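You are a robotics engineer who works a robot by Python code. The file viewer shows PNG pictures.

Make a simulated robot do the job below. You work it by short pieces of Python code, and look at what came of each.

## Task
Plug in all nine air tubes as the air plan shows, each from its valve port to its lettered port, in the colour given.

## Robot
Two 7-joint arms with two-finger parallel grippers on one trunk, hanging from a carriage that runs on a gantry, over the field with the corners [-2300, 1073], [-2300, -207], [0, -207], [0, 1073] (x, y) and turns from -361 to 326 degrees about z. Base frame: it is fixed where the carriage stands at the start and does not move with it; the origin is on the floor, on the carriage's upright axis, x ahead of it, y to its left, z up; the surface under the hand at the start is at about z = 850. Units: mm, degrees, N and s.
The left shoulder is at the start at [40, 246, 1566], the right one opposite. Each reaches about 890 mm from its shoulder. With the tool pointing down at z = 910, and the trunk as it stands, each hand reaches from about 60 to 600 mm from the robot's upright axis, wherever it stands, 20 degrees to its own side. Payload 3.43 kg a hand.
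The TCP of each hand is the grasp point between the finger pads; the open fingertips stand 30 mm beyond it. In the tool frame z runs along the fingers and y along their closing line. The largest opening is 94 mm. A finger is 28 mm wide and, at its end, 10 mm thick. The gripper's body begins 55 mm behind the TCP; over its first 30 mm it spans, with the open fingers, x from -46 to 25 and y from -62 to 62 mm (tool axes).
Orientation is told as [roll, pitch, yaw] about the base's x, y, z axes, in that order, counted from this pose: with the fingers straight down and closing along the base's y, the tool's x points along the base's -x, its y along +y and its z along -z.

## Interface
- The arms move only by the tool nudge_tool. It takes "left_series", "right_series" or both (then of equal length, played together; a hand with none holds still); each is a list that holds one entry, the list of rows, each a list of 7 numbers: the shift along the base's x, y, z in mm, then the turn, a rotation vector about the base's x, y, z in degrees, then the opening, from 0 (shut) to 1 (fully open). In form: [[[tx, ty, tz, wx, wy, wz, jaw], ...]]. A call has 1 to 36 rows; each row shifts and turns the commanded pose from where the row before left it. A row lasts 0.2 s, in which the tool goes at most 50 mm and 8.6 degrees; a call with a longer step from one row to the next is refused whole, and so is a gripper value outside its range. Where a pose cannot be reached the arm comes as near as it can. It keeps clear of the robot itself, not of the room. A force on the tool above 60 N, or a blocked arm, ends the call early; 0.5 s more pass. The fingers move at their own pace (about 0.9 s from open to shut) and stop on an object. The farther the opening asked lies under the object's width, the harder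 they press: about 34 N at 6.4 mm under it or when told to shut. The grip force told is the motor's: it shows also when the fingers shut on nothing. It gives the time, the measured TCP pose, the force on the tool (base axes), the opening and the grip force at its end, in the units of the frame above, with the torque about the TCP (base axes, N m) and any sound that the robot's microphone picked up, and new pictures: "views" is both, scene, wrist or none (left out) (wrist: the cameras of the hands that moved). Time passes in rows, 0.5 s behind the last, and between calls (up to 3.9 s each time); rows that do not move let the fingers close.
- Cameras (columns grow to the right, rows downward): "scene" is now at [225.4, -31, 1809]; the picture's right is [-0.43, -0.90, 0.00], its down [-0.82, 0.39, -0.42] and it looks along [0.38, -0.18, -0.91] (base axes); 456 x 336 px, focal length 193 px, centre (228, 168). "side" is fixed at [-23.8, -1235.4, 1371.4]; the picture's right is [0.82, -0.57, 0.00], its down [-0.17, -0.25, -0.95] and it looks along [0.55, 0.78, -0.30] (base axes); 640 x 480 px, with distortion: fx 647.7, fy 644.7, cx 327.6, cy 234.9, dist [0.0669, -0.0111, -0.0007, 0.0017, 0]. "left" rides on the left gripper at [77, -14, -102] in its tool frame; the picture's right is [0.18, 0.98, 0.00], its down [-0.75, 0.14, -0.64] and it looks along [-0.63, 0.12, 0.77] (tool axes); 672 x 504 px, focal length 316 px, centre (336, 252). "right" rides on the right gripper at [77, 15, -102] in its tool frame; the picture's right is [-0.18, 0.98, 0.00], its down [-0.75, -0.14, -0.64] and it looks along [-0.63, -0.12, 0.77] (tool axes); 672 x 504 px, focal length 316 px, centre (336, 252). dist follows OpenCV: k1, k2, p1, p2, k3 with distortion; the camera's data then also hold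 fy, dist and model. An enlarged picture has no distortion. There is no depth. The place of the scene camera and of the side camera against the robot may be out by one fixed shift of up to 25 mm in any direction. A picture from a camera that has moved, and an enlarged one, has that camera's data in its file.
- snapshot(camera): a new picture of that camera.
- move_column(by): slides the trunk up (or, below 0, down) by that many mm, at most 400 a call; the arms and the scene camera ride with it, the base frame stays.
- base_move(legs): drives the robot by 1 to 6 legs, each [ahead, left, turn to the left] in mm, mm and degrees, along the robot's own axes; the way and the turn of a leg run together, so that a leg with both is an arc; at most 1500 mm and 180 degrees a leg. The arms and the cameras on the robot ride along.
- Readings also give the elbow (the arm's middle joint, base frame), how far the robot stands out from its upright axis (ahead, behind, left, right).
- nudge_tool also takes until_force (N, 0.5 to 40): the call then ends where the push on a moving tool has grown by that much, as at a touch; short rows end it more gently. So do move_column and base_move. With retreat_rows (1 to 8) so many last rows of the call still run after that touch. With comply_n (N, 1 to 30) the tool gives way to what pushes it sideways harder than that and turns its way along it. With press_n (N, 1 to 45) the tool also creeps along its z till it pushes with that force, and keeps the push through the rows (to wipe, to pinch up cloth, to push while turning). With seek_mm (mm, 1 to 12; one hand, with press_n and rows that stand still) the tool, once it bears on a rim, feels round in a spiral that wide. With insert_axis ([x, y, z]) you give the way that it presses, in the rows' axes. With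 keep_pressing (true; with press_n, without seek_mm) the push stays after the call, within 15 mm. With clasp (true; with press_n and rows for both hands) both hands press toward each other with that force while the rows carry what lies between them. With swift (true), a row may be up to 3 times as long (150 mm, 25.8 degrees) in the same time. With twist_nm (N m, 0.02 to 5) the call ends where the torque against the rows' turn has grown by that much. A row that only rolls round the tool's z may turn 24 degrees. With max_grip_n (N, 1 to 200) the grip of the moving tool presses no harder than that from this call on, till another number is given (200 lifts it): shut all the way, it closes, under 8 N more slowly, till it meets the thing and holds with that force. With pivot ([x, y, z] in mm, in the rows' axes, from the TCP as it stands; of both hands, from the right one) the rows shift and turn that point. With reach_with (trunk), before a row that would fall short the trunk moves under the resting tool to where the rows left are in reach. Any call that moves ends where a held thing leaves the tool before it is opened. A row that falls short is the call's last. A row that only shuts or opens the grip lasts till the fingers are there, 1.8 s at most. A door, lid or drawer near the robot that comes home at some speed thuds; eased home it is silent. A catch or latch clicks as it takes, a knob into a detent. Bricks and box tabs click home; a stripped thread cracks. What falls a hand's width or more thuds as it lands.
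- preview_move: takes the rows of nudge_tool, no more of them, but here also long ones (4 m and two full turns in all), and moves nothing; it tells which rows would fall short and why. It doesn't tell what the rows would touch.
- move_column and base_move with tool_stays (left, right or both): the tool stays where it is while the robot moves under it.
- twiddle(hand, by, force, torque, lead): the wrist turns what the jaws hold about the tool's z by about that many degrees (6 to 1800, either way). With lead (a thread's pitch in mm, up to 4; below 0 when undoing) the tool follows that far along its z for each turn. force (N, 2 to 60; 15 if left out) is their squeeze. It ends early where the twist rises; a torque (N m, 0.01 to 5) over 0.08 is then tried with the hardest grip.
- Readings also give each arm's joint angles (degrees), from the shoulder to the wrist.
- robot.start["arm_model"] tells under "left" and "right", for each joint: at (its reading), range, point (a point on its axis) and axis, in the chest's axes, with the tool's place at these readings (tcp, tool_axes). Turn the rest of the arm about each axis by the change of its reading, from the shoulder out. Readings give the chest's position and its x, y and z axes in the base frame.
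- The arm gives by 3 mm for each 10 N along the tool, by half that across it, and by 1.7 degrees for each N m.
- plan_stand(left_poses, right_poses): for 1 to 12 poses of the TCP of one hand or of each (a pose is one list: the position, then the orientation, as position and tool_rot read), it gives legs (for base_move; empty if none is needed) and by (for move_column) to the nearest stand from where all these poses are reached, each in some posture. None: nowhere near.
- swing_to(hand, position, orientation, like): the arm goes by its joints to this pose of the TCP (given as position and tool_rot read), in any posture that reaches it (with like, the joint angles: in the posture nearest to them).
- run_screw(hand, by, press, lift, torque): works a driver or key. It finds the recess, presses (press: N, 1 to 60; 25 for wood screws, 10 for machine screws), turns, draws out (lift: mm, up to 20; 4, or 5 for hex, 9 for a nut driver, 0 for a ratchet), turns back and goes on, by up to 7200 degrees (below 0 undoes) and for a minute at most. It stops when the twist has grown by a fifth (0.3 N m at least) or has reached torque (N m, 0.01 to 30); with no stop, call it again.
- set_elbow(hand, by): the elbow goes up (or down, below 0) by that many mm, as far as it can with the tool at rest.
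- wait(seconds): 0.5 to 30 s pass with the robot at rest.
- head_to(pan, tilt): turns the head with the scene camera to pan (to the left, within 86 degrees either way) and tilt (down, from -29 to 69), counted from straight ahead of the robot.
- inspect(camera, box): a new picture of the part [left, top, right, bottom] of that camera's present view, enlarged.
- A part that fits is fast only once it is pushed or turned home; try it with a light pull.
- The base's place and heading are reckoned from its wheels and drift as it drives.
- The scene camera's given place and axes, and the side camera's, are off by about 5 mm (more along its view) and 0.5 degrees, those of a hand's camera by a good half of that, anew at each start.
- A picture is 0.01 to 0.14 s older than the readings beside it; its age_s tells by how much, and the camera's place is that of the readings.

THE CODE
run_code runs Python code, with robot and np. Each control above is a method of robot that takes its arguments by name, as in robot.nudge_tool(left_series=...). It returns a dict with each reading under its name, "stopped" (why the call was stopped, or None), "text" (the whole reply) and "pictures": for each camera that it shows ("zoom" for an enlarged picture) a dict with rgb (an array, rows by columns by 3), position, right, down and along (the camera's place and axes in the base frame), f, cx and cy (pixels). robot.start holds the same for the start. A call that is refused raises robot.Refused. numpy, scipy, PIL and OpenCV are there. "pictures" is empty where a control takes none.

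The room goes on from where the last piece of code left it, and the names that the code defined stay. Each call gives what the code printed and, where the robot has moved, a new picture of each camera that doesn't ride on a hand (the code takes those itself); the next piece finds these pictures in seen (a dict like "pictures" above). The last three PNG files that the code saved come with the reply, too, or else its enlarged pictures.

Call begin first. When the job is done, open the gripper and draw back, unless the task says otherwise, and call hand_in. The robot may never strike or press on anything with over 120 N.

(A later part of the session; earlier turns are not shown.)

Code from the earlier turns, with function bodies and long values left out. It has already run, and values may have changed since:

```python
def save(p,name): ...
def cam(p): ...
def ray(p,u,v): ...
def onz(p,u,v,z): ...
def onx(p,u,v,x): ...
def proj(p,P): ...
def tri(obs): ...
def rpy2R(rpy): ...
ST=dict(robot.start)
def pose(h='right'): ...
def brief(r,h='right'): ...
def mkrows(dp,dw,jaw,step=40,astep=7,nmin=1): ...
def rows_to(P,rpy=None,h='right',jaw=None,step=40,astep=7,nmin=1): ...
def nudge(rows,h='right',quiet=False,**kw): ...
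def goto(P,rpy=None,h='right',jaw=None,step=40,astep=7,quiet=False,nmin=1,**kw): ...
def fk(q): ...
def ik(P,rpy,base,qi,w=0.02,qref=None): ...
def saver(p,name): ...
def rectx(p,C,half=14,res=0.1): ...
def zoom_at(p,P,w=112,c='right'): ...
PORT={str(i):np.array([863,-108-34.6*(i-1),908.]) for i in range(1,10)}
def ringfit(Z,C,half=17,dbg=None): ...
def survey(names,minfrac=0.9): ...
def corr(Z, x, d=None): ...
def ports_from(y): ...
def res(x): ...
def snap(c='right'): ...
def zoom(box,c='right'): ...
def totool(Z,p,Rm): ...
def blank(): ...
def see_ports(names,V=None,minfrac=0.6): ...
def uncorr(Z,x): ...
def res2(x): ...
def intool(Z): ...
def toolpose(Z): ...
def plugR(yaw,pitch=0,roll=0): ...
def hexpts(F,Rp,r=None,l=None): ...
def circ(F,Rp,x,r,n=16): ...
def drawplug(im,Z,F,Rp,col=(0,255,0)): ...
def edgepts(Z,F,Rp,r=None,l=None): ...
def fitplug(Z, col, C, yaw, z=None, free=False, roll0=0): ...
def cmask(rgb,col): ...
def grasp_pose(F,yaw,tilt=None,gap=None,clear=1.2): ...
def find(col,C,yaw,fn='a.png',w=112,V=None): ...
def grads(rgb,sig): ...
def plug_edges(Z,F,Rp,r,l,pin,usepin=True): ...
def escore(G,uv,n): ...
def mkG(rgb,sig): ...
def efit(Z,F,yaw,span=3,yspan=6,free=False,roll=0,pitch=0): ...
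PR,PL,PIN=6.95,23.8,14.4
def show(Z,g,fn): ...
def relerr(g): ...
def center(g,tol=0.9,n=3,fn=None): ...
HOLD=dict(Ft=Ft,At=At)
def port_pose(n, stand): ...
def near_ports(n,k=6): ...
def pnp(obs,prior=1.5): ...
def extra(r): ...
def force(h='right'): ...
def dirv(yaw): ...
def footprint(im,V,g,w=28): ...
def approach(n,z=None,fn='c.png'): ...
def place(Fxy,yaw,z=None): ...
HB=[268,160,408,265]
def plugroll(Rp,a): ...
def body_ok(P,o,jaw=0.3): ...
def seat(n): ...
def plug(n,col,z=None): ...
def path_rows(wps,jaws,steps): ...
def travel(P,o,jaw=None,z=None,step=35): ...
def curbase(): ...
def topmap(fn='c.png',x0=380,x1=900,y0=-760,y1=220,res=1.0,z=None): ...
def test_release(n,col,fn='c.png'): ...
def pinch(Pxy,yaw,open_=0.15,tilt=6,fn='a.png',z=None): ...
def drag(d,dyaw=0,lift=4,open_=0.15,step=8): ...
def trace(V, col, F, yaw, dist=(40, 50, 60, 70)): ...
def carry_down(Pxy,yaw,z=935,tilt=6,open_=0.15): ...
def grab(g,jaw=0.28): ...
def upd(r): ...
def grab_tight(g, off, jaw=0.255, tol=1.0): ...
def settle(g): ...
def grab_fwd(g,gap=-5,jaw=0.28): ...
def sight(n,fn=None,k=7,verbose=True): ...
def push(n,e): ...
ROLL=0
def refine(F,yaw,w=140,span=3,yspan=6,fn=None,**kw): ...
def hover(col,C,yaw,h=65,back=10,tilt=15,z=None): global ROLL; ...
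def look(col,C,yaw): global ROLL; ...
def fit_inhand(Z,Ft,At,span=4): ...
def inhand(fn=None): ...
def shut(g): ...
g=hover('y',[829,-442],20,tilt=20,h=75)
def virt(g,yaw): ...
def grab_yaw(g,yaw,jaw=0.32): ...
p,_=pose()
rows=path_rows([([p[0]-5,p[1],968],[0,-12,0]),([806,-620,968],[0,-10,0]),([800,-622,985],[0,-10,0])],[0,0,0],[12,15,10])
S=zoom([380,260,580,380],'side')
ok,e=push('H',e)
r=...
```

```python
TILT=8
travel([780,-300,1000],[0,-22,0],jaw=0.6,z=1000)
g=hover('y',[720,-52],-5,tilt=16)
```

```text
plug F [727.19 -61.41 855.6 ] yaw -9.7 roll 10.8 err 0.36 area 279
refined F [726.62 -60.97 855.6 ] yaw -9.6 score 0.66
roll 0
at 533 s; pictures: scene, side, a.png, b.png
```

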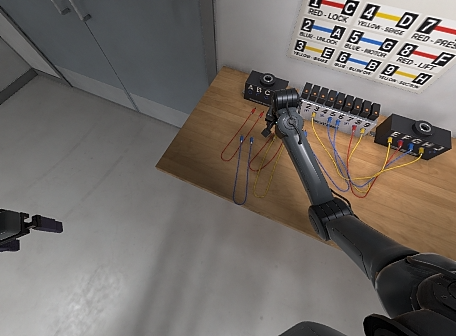

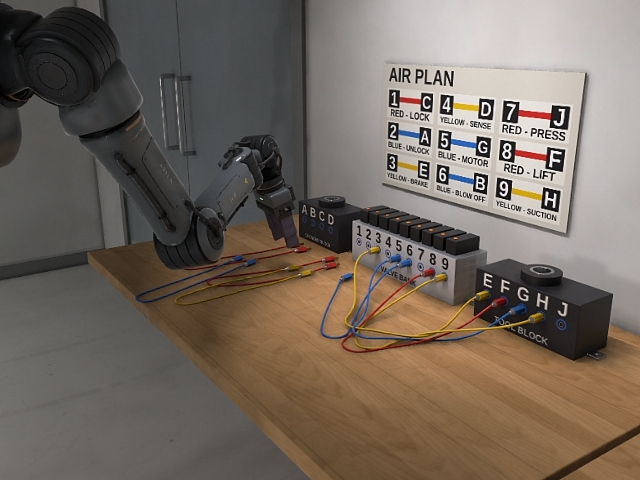

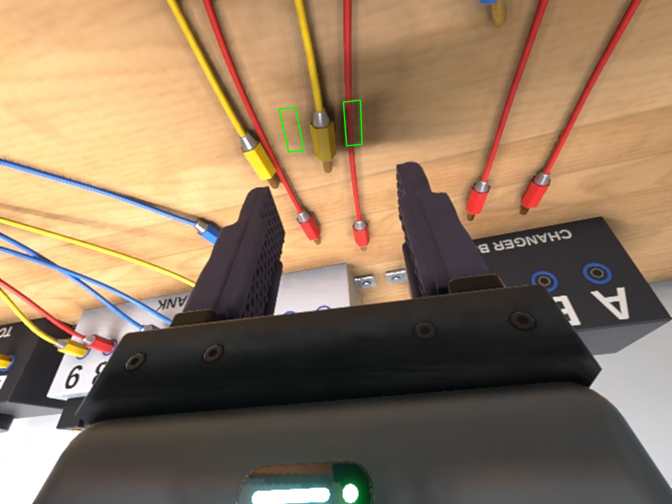

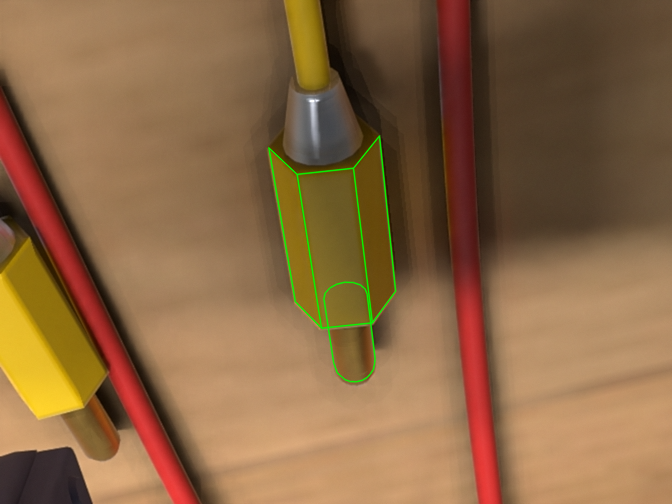

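```python
V=snap(); a=onz(V,311,72,854.5); b=onz(V,316,100,855); c=onz(V,304,30,853); print(a,b,c,onz(V,348,72,852))
pinch(a[:2],-8,open_=0.13)
carry_down([742,-2],0,z=905)
travel([740,-90,950],[0,-16,0],jaw=0.6,z=950)
save(snap(),'b.png'); topmap()
```

```text
[674.08 -53.98 854.5 ] [689.13 -56.   855.  ] [655.4  -51.31 853.  ] [680.69 -35.36 852.  ]
pinch at [672.5, -55.4, 881.0] want [670.97 -53.55 881.3 ] True
width 2.7 33.8
carried 2.7
at 545 s; pictures: scene, side, a.png, b.png, c.png
```

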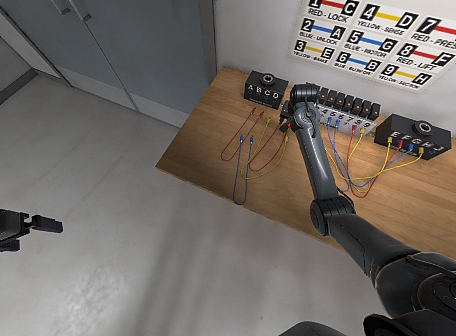

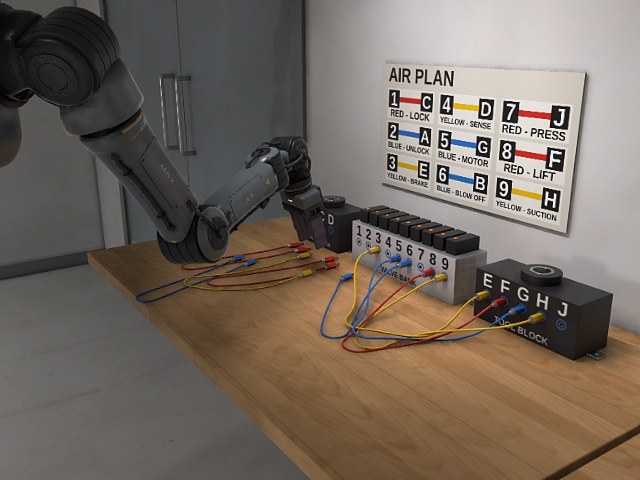

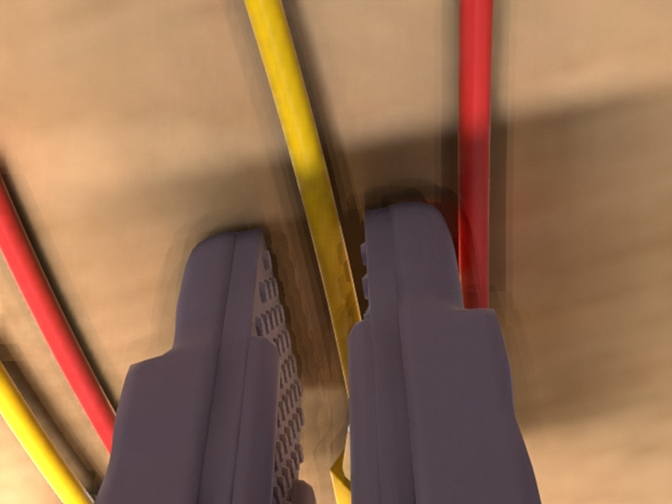

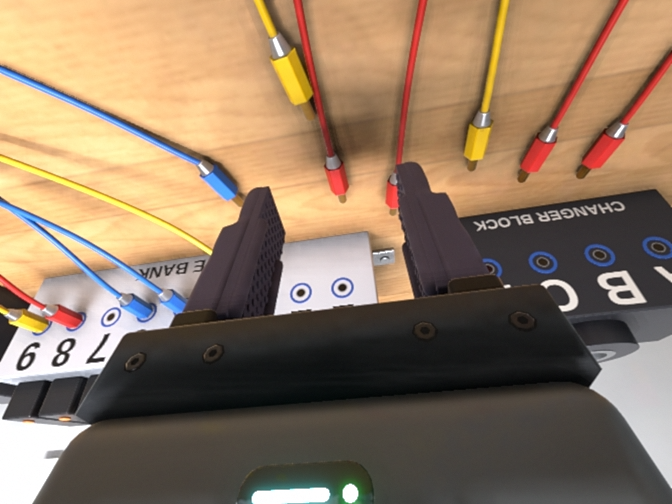

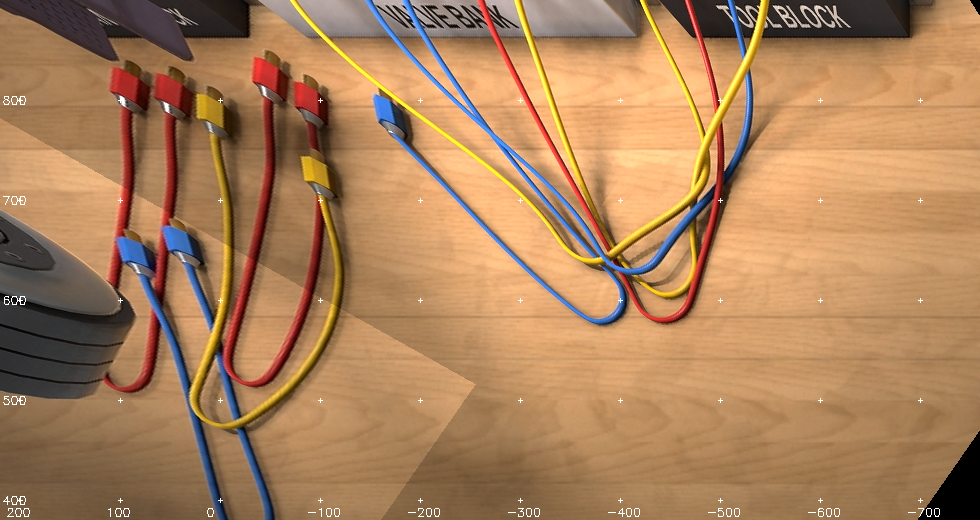

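```python
g=hover('r',[795,-92],2,tilt=15)
assert g['score']>0.55 and np.linalg.norm(g['C'][:2]-[795,-92])<15
grab(g)
p,_=pose()
r=nudge(path_rows([([p[0]-5,p[1],1010],[0,-18,0])],[0],[15]),until_force=8)
plug('7','r',z=1005)
topmap('a.png')
```

```text
plug F [805.23 -95.54 855.6 ] yaw 1.4 roll -2.0 err 0.35 area 280
refined F [805.42 -95.78 855.6 ] yaw 1.3 score 0.65
roll 0
refined F [804.82 -96.08 855.6 ] yaw 1.3 score 0.72
refined F [806.51 -95.23 855.6 ] yaw 1.7 score 0.75
  touch [-0.5, 0.6, 0.8] off [-0.09  2.35  0.  ]
  shut [-0.3, -1.0, 3.1] low corner z 849.5
held: width 12.5 Ft [-18.04   0.    28.49] gap 3.8 fit [0.77 0.33 0.82] 0.68 after lift [-0.05  0.3   0.42] 0.68 []
t 558.8 pos [776.8, -96.4, 1006.6] rot [-0.4, -17.8, 0.2] F [0.1, -0.1, -0.4] w 12.5 gf 33.9 elb [423.2, -270.0, 1079.2] stopped None
  rings 943 shift [-0.6 -0.   0.8] e 0.1 port-tip [6.1 1.1 1. ] pitch -0.4
  aim [(6.1, 1.1, -0.2, -1), (3.0, -1.1, -0.2, 0), (0.3, -0.9, 0.4, 1), (-1.0, 0.1, 0.4, 0), (-3.1, 0.0, -0.6, -1)]
   [(7.0, -2.0, -1.0, 1.0), (7.7, -3.0, -0.0, 1.0), (9.6, -8.0, -1.0, 3.0), (9.5, -10.0, 2.0, 2.0), (10.0, -12.0, 0.0, 2.0), (15.8, -9.0, -0.0, -0.0)] [(576.9, 'heard: snap')]
  rings 94 shift [-0.7 -0.7  0.2] e 0.2 port-tip [-14.3   0.1   0.6] pitch -1.5
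  seated with [-16.6  -1.5   2.2]
  rings 943 shift [-1.   0.6  0.7] e 0.4 port-tip [-14.1   0.1   0.6] pitch -0.5
  pull [ 3.4  0.4 -4.7]
released 7 [] None
at 587 s; pictures: scene, side, b.png, c.png, a.png
```

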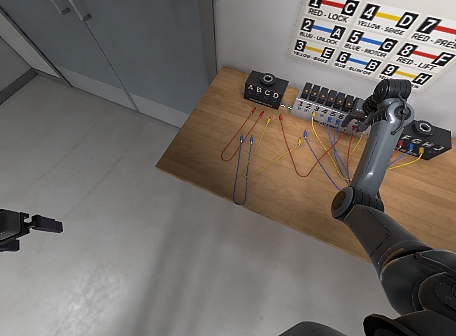

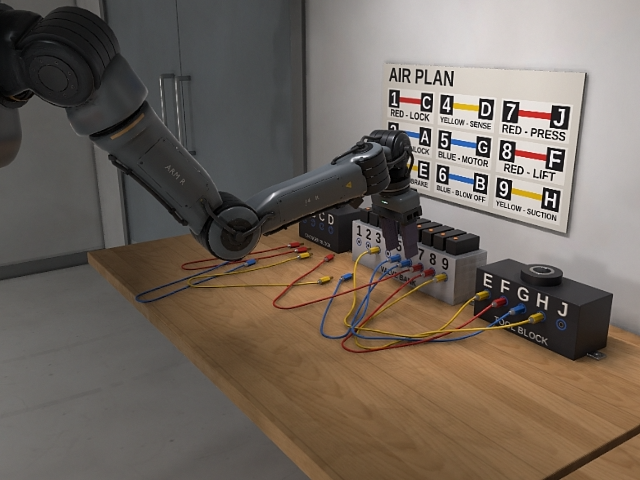

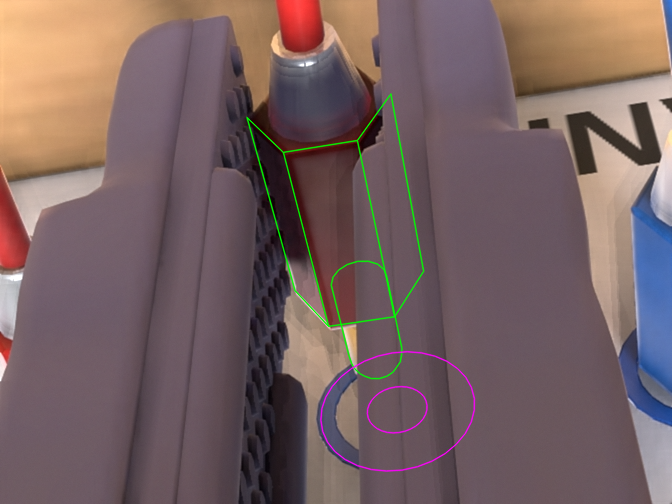

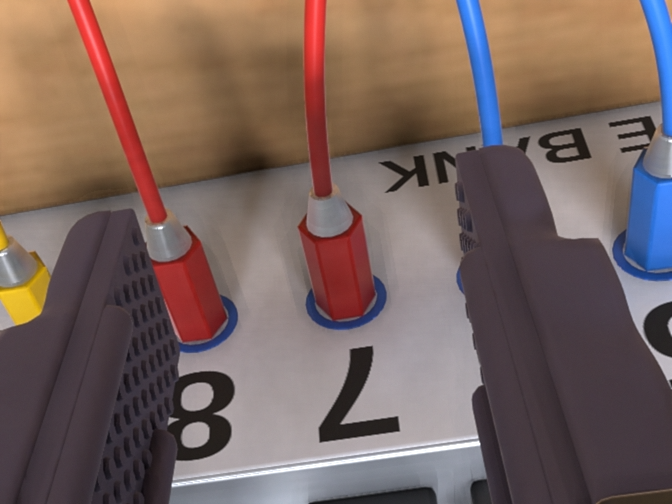

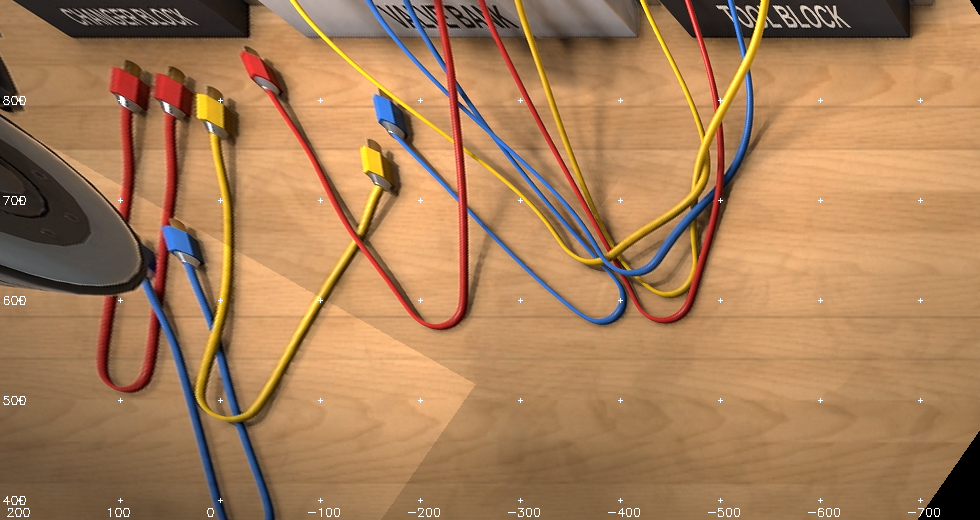

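```python
TILT=12
g=hover('r',[826,-42],15,tilt=18)
```

```text
plug F [834.12 -43.3  855.6 ] yaw 24.5 roll -3.2 err 0.27 area 299
refined F [833.68 -43.04 855.6 ] yaw 23.7 score 0.50
refined F [831.21 -40.87 856.5 ] yaw 24.3 score 0.39
roll 0
at 590 s; pictures: scene, side, a.png, b.png
```

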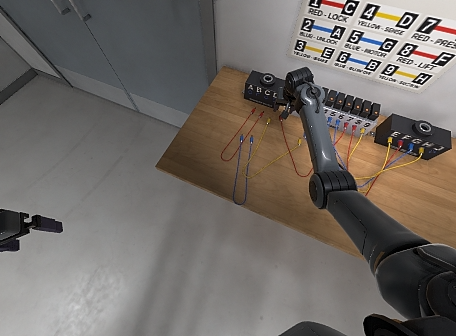

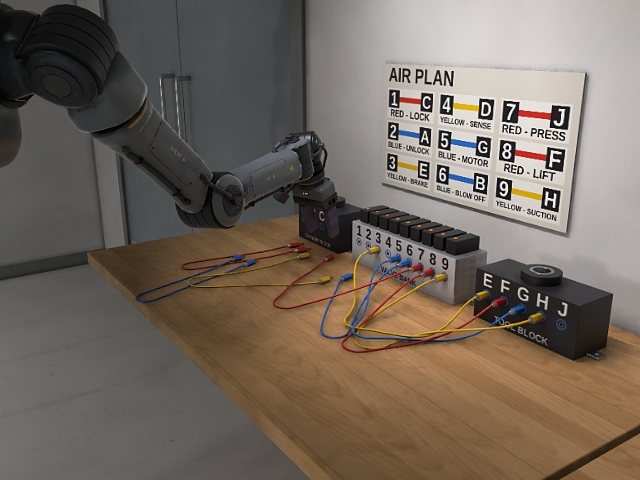

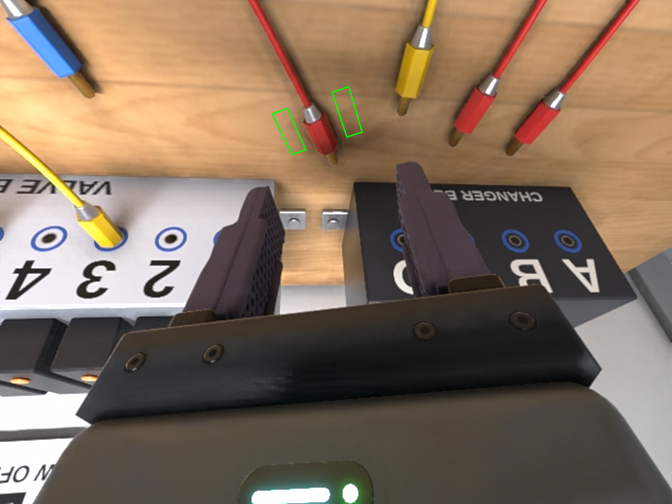

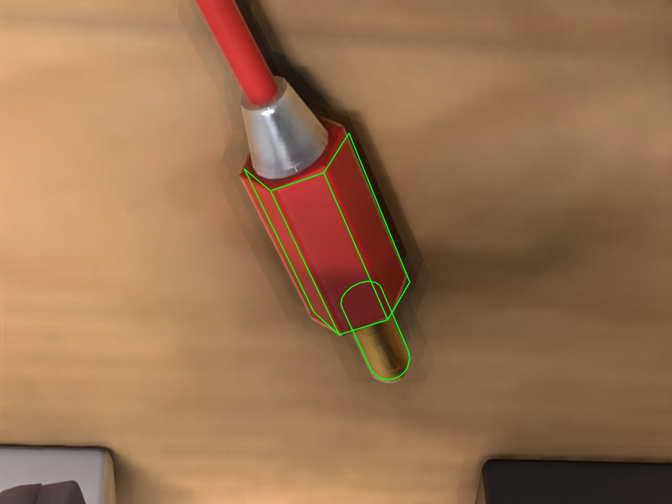

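```python
try: grab_yaw(g,14)
except RuntimeError as ex: print('!!',ex)
```

```text
refined F [832.79 -43.3  855.6 ] yaw 23.6 score 0.53
refined F [835.67 -42.48 855.6 ] yaw 23.6 score 0.54
  touch off [ 2.52  0.93 -1.03]
refined F [833.44 -42.49 855.6 ] yaw 23.6 score 0.53
  touch off [-0.75 -0.46  0.07]
  shut [0.8, -0.3, 2.8] low corner z 849.4
held: width 12.3 Ft [-17.94   0.    30.59] gap 3.9 fit [ 1.49  0.16 -8.15] 0.7 after lift [ -0.2    0.27 -14.77] 0.66 []
at 600 s; pictures: scene, side, b.png, a.png
```

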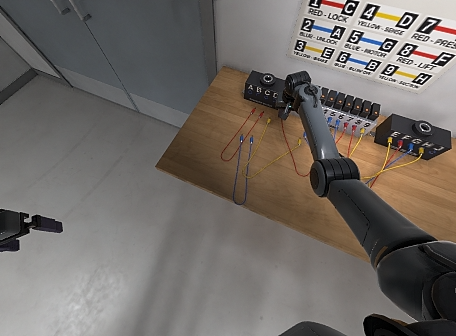

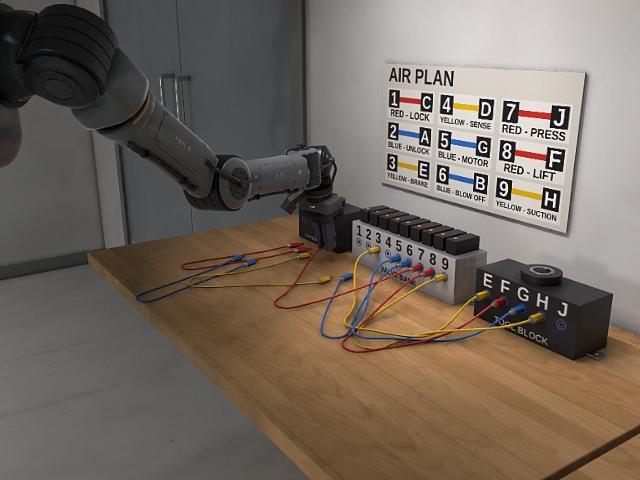

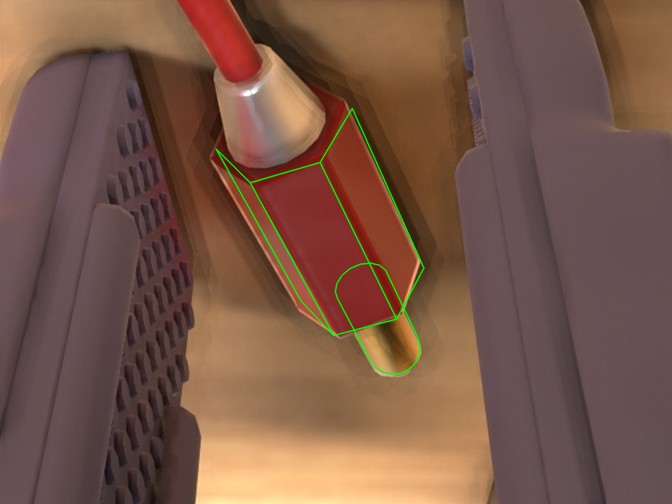

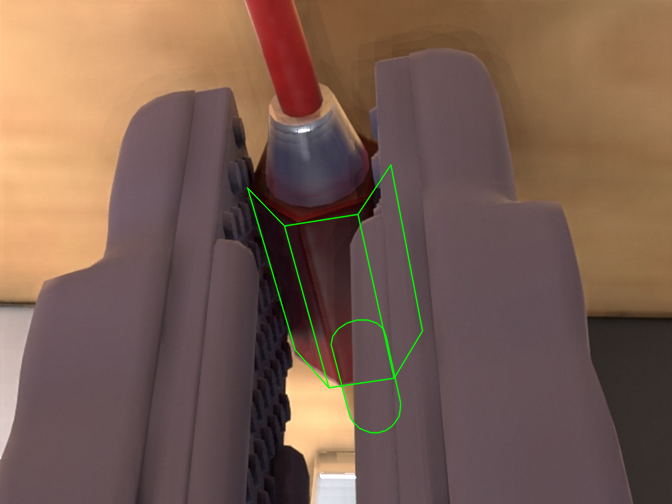

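```python
p,_=pose()
wps=[([p[0]-10,p[1],985],[0,-18,5]),([790,-200,1060],[0,-32,0]),([785,-420,1070],[0,-34,0]),([790,-670,1010],[0,-20,0]),([795,-680,965],[0,-14,0])]
rows=path_rows(wps,[0]*5,[18]*5); print(len(rows))
big=path_rows(wps,[0]*5,[40]*5); t=robot.preview_move(right_series=[big])['text']; print(t)
assert 'every row' in t
r=nudge(rows,until_force=8); print(extra(r))
inhand('a.png'); topmap()
```

```text
46
every row is in reach
t 631.6 pos [793.0, -680.8, 963.0] rot [-0.3, -13.9, 0.1] F [-0.4, 0.4, -0.9] w 10.8 gf 34.2 elb [446.1, -480.4, 1144.0] stopped None
[]
at 632 s; pictures: scene, side, a.png, c.png
```

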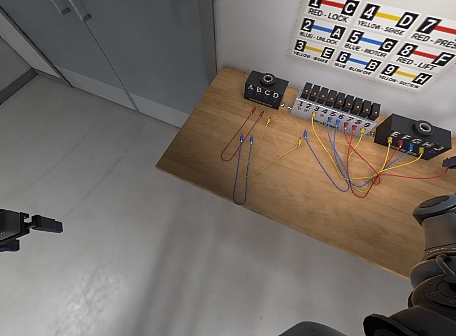

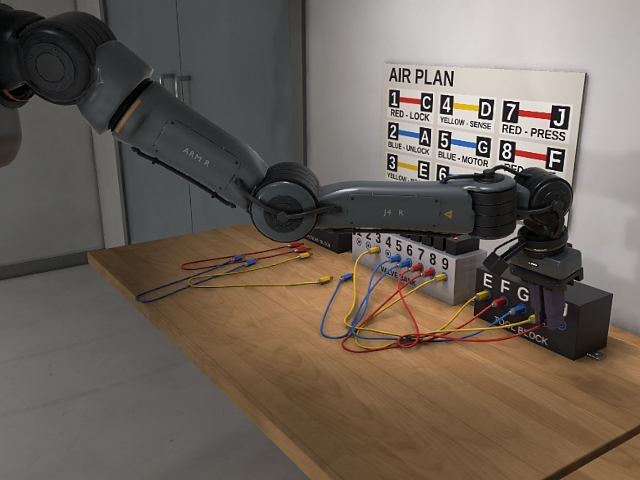

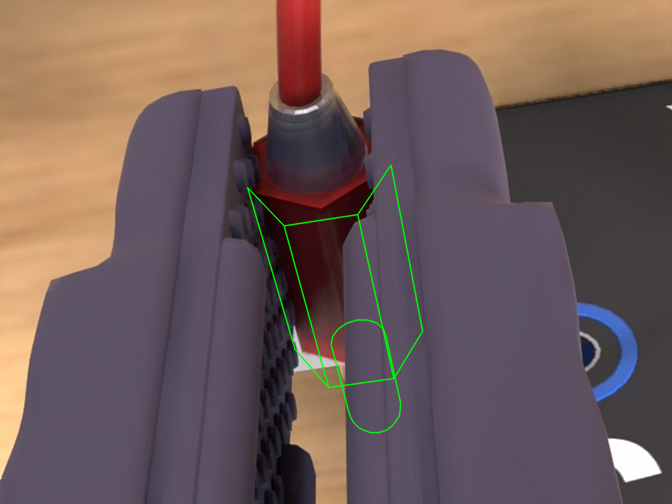

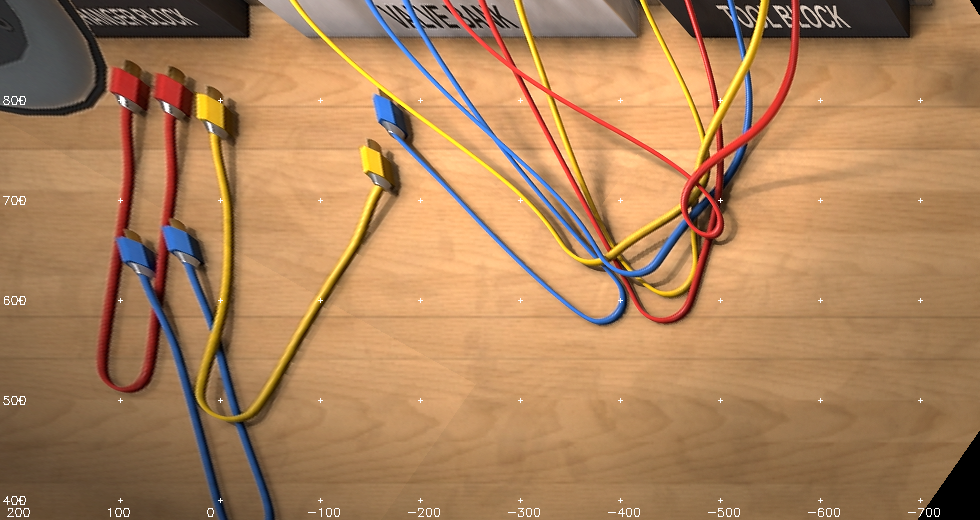

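```python
place([800,-690],-20,z=930)
travel([720,-560,1000],[0,-25,0],jaw=0.8,z=1000)
save(snap(),'a.png'); S=zoom([350,290,550,400],'side'); save(S,'b.png'); topmap()
```

```text
placed []
at 639 s; pictures: scene, side, a.png, b.png, c.png
```

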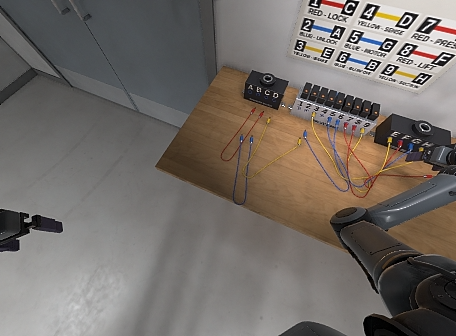

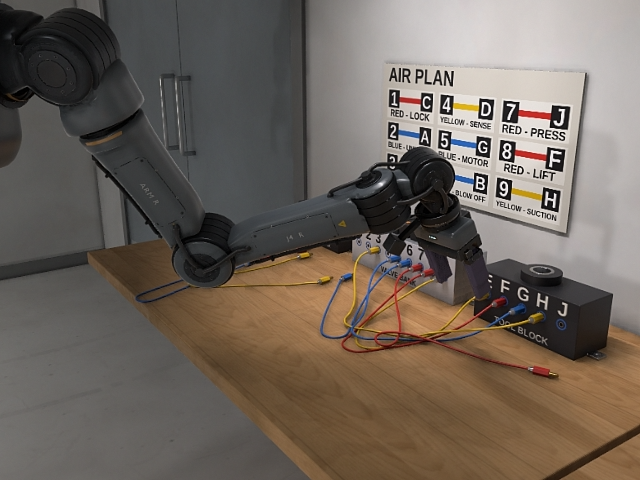

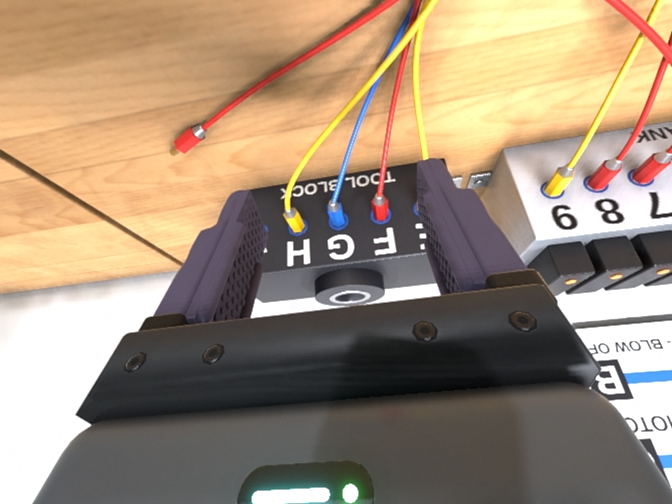

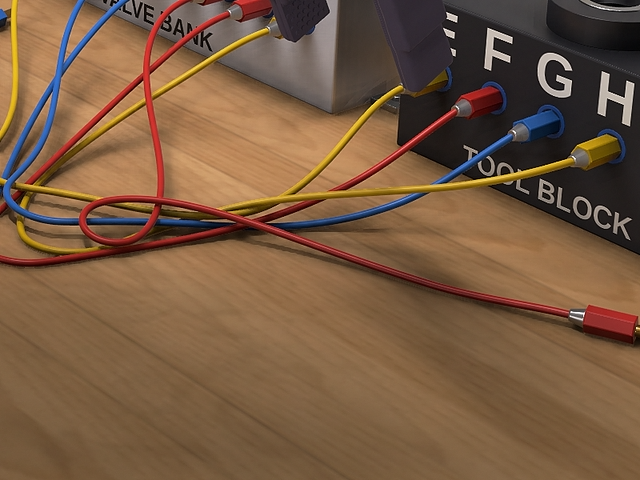

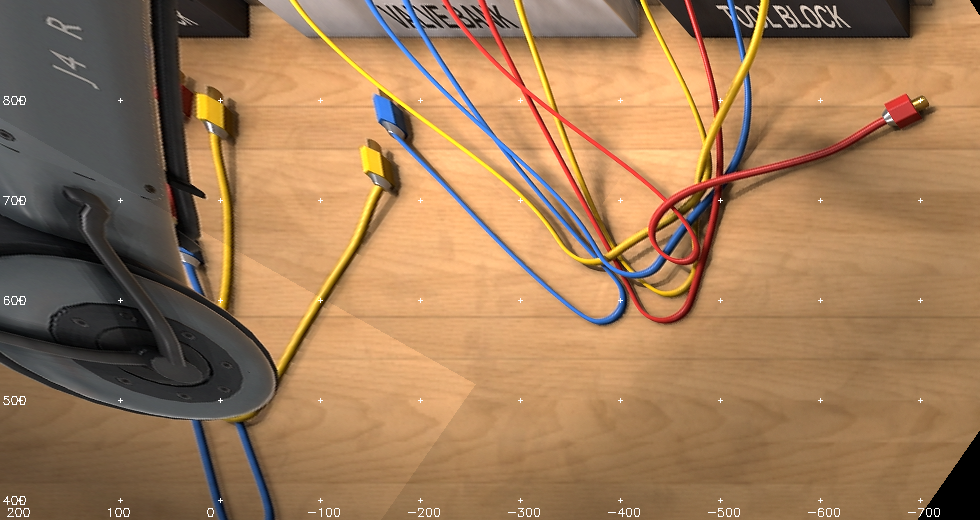

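```python
g=hover('r',[790,-686],-65,tilt=15)
```

```text
plug F [ 791.85 -693.41  855.6 ] yaw -64.0 roll 6.5 err 0.31 area 283
refined F [ 791.64 -693.1   855.6 ] yaw -64.4 score 0.60
refined F [ 791.87 -692.11  856.5 ] yaw -66.6 score 0.40
roll 0
at 642 s; pictures: scene, side, a.png, b.png
```

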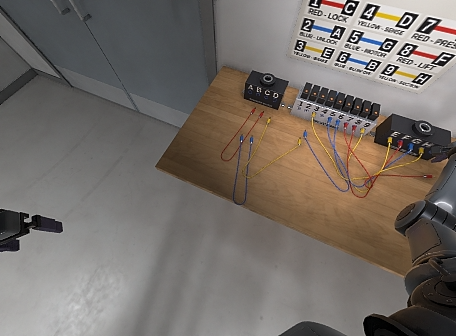

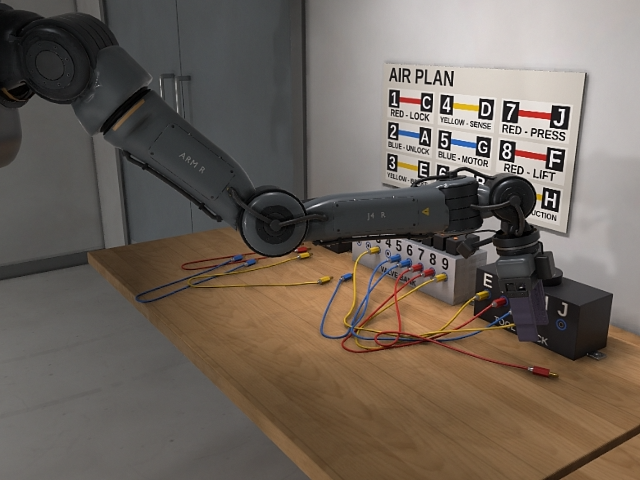

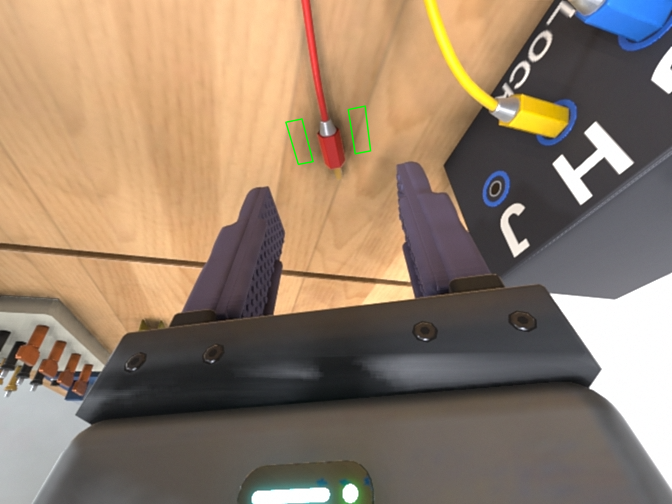

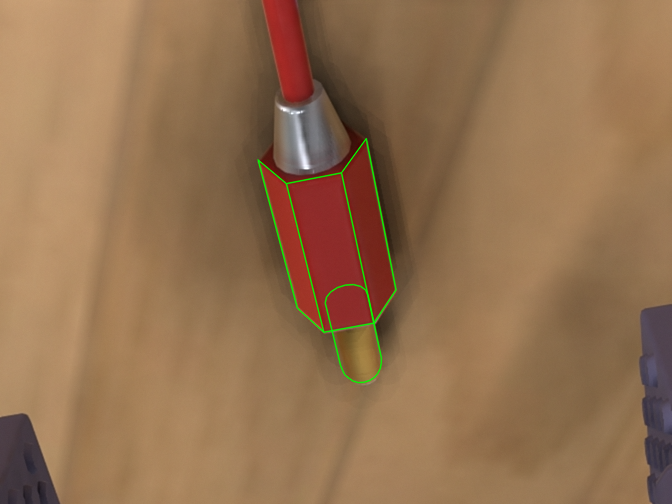

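```python
p,_=pose(); goto([p[0],p[1],1045],[0,-20,-60],quiet=True)
r=upd(robot.move_column(by=-100)); brief(r); print(r['chest position'])
for t in (9,10,11,12):
    print(t,robot.preview_move(right_series=[path_rows([([800,-660,931],[0,-t,0]),([857,-657,931],[0,-t,0])],[.3]*2,[20]*2)])['text'][:90], ik([848,-657,931],[0,-t,0],curbase(),[20,50,60,40,-10,-85,-15])[0].round(0))
TILT=11
g=look('r',g['C'],g['yaw'])
grab(g)
```

```text
t 645.2 pos [778.7, -662.9, 944.1] rot [-0.1, -19.8, -60.4] F [0.6, 0.1, 0.6] w 56.8 gf 0.1 elb [428.1, -478.9, 1020.8] stopped None
[0.1, -203.5, 1241.5]
9 every row is in reach [ 27.  65.  65.  24.  -9. -83. -21.]
10 every row is in reach [ 25.  63.  67.  27. -10. -84. -20.]
11 every row is in reach [ 24.  62.  69.  30. -11. -84. -20.]
12 every row is in reach [ 23.  61.  70.  32. -11. -85. -20.]
plug F [ 791.33 -696.01  855.6 ] yaw -64.0 roll 4.8 err 0.41 area 256
refined F [ 791.03 -695.67  855.6 ] yaw -64.2 score 0.61
roll 0
refined F [ 791.85 -694.82  855.6 ] yaw -64.5 score 0.65
refined F [ 791.6  -694.04  855.6 ] yaw -64.5 score 0.63
  touch [0.7, -0.5, -0.4] off [-0.39 -0.24  0.02]
  shut [0.4, 1.3, 2.0] low corner z 849.1
held: width 12.5 Ft [-17.4    0.    29.86] gap 2.7 fit [ 0.79 -0.3  -2.35] 0.65 after lift [-1.24  0.37 -1.52] 0.58 []
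at 653 s; pictures: scene, side, b.png, a.png
```

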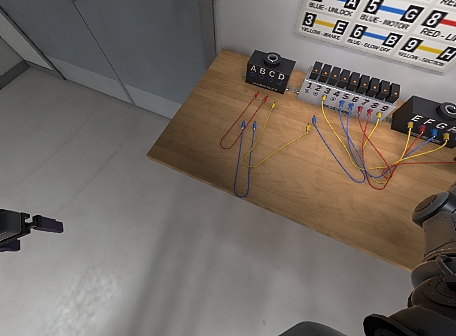

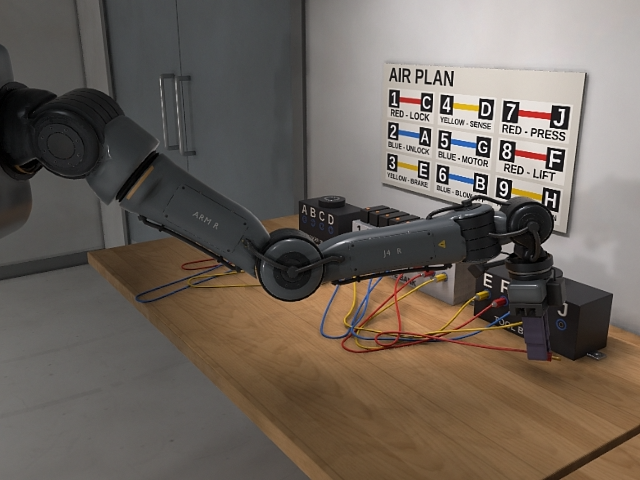

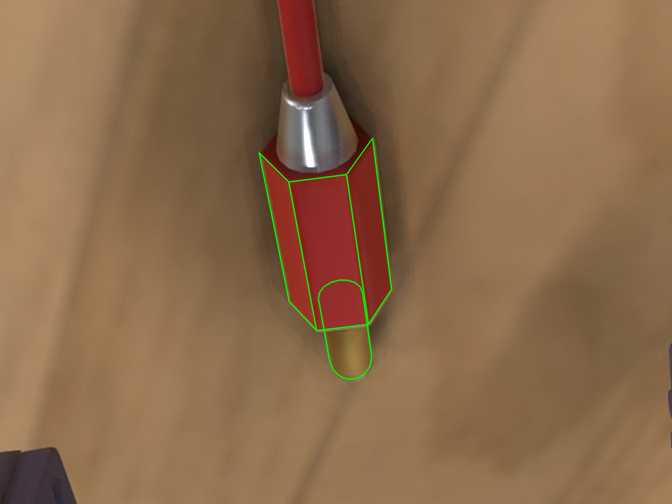

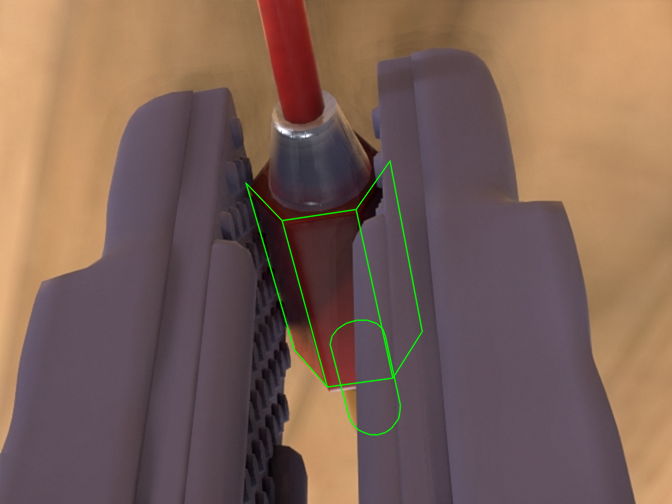

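```python
r=goto([795,-672,930],[0,-11,0],step=8,astep=5,until_force=6)
print(fit_inhand(zoom(HB),HOLD['Ft'],HOLD['At'],2))
plug('J','r',z=930)
r=upd(robot.move_column(by=100)); brief(r)
```

```text
t 655.8 pos [794.9, -672.3, 931.2] rot [0.2, -11.0, -0.3] F [-0.8, 0.0, -0.4] w 12.5 gf 34.1 elb [462.9, -480.4, 1062.8] stopped None
(array([1.05, 0.23, 4.43]), np.float64(0.6389562718237175))
  rings HF shift [-1.   1.   1.4] e 0.1 port-tip [10.2  0.1  0.7] pitch 0.2
  aim [(10.2, 0.1, -0.5, 0), (5.9, 1.1, -1.1, 1), (0.8, 0.0, 0.1, 1), (-1.0, 1.3, 0.2, -1), (-1.6, 0.8, 0.3, -3), (-3.9, 0.3, -0.2, -2)]
   [(6.4, -3.0, -2.0, -2.0), (7.7, -3.0, -1.0, 0.0), (7.6, -9.0, 0.0, 4.0), (8.5, -10.0, 1.0, 3.0), (10.7, -12.0, 0.0, 1.0), (14.4, -7.0, -1.0, -3.0)] [(670.9, 'heard: snap')]
  rings HF shift [ 0.8 -0.  -0. ] e 0.1 port-tip [-14.    0.2   0.8] pitch -0.7
  seated with [-15.3   2.8   4.6]
  rings HF shift [-0.6  2.   0.5] e 0.1 port-tip [-13.7   0.2   0.6] pitch 0.1
  pull [ 4.3 -0.1 -3. ]
released J [] None
t 680.1 pos [805.9, -657.3, 1076.2] rot [0.1, -14.9, -0.1] F [-0.2, 0.4, 0.6] w 47.6 gf 0.2 elb [471.2, -466.0, 1161.5] stopped None
at 680 s; pictures: scene, side, b.png, c.png
```

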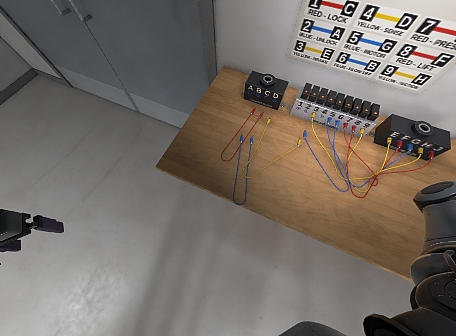

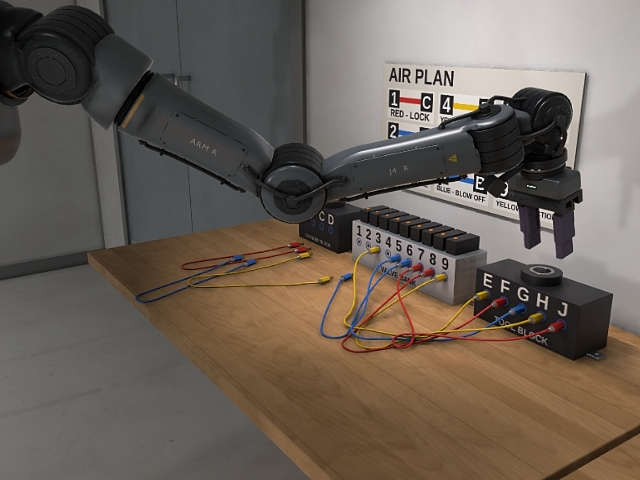

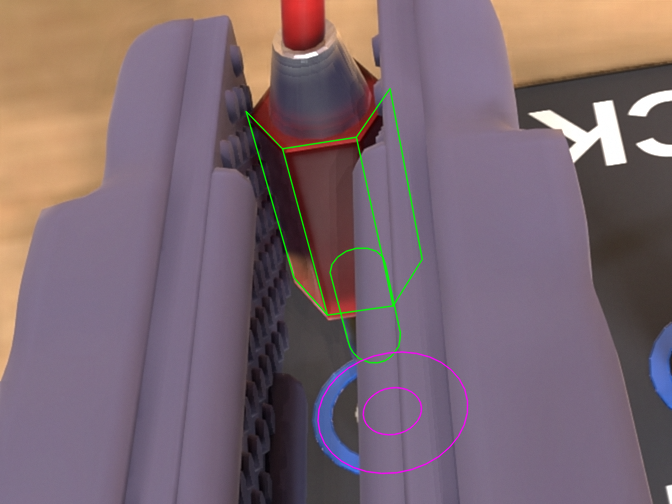

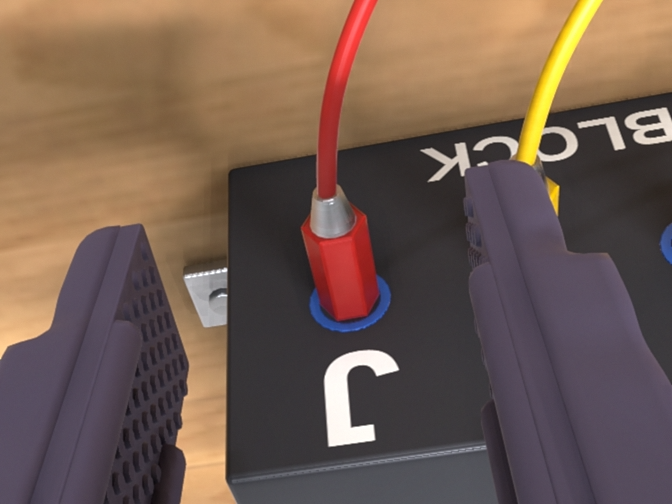

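```python
TILT=8
travel([770,-330,1050],[0,-30,0],jaw=0.8,z=1076)
r=upd(robot.head_to(pan=45,tilt=45)); save(r['pictures']['scene'],'a.png')
r=upd(robot.head_to(pan=-40,tilt=55))
print(ST['left_position'],ST['left_elbow'],ST['robot x, y, heading'])
```

```text
[20.7, 409.1, 1065.7] [-236.4, 313.0, 1407.5] [0.9, -206.4, 49.6]
at 687 s; pictures: scene, side, a.png
```

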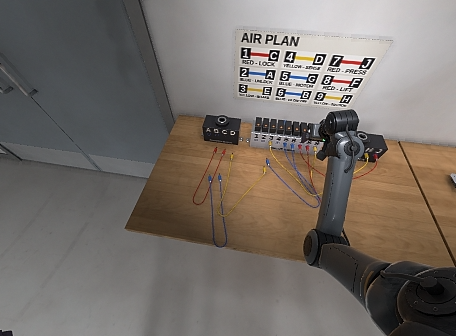

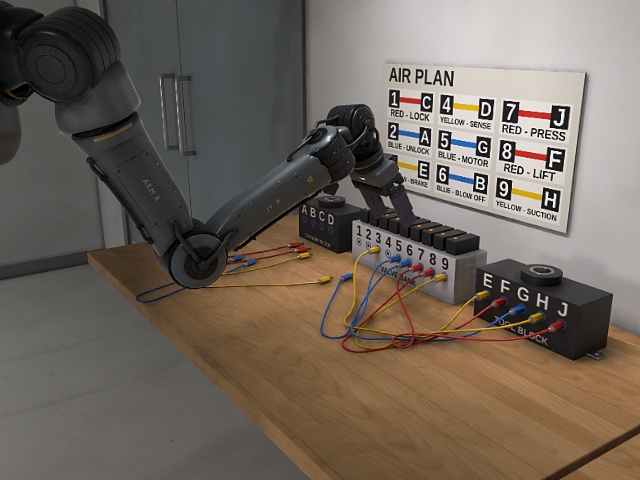

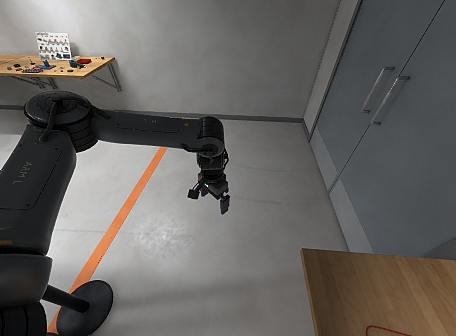

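```python
r=upd(robot.head_to(pan=45,tilt=45)); H1=r['pictures']['scene']; print(onz(H1,84,308,10))
r=upd(robot.head_to(pan=86,tilt=45)); H2=r['pictures']['scene']; save(H2,'a.png')
print(cam(H2))
r=upd(robot.head_to(pan=-40,tilt=55))
```

```text
[-904.11  191.38   10.  ]
{'position': array([  31.4,  -10.1, 1616.1]), 'right': array([0.7 , 0.71, 0.  ]), 'down': array([ 0.5 , -0.5 , -0.71]), 'along': array([-0.5 ,  0.5 , -0.71]), 'f': 193.0, 'cx': 228.0, 'cy': 168.0, 'age_s': 0.037}
at 693 s; pictures: scene, side, a.png
```

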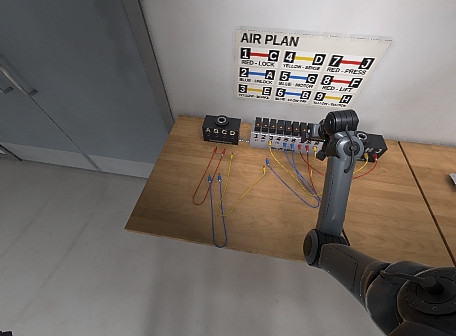

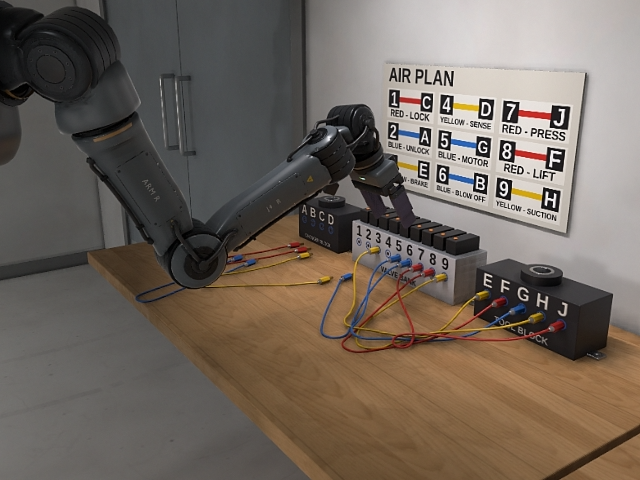

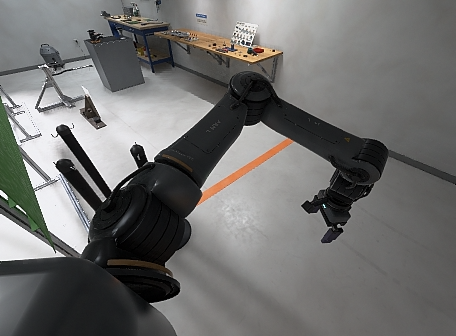

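```python
h=np.radians(ST['robot x, y, heading'][2])
r=upd(robot.base_move(legs=[[295*np.sin(h)-1,295*np.cos(h)+1,0]])); brief(r); print(r['robot x, y, heading'],r['chest position'],extra(r))
OBS2=[]
def survey2(names):
    force(); V=snap(); p,_=toolpose(V); out=[]
    for n in names:
        u,v=proj(V,PORT[n])
        if not(30<u<642 and 25<v<340-0.12*u): continue
        Z=zoom_at(V,PORT[n],140); f=ringfit(Z,PORT[n])
        if f and f[1]>=0.9: OBS2.append(dict(n=n,Z=cam(Z),uv=proj(Z,f[0]),p=p)); out.append((n,f[0][1:].round(1).tolist()))
    print(out); return V
for P,o in [([800,-40,975],[0,-15,0]),([800,60,965],[0,-15,0]),([790,-60,945],[0,-12,10]),([800,30,990],[0,-25,-15]),([800,-120,975],[0,-18,0])]:
    travel(P,o,jaw=1.0,z=975); V=survey2('ABCD124')
save(V,'a.png')
```

```text
t 695.6 pos [765.1, -45.3, 1053.3] rot [-0.4, -29.8, -0.1] F [-0.4, -0.2, 0.2] w 75.6 gf 0.0 elb [360.3, -32.7, 1035.2] stopped None
[-2.3, 84.3, 49.5] [-3.0, 84.3, 1342.0] []
[('A', [130.4, 903.9]), ('B', [90.1, 903.9]), ('D', [9.4, 903.9]), ('4', [-211.8, 903.9])]
[('B', [89.5, 904.4]), ('C', [49.3, 904.3]), ('D', [9.2, 904.3]), ('1', [-106.2, 904.2]), ('2', [-141.4, 904.2])]
[('A', [128.7, 905.6]), ('D', [8.8, 905.8]), ('1', [-105.9, 905.9]), ('4', [-210.5, 906.0])]
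[('A', [129.5, 903.1]), ('B', [89.4, 903.0]), ('C', [49.2, 903.0]), ('D', [9.1, 903.0]), ('4', [-211.0, 902.7])]
[('C', [49.4, 905.0]), ('D', [9.4, 905.1]), ('1', [-105.7, 905.2]), ('2', [-140.6, 905.2])]
at 706 s; pictures: scene, side, a.png
```

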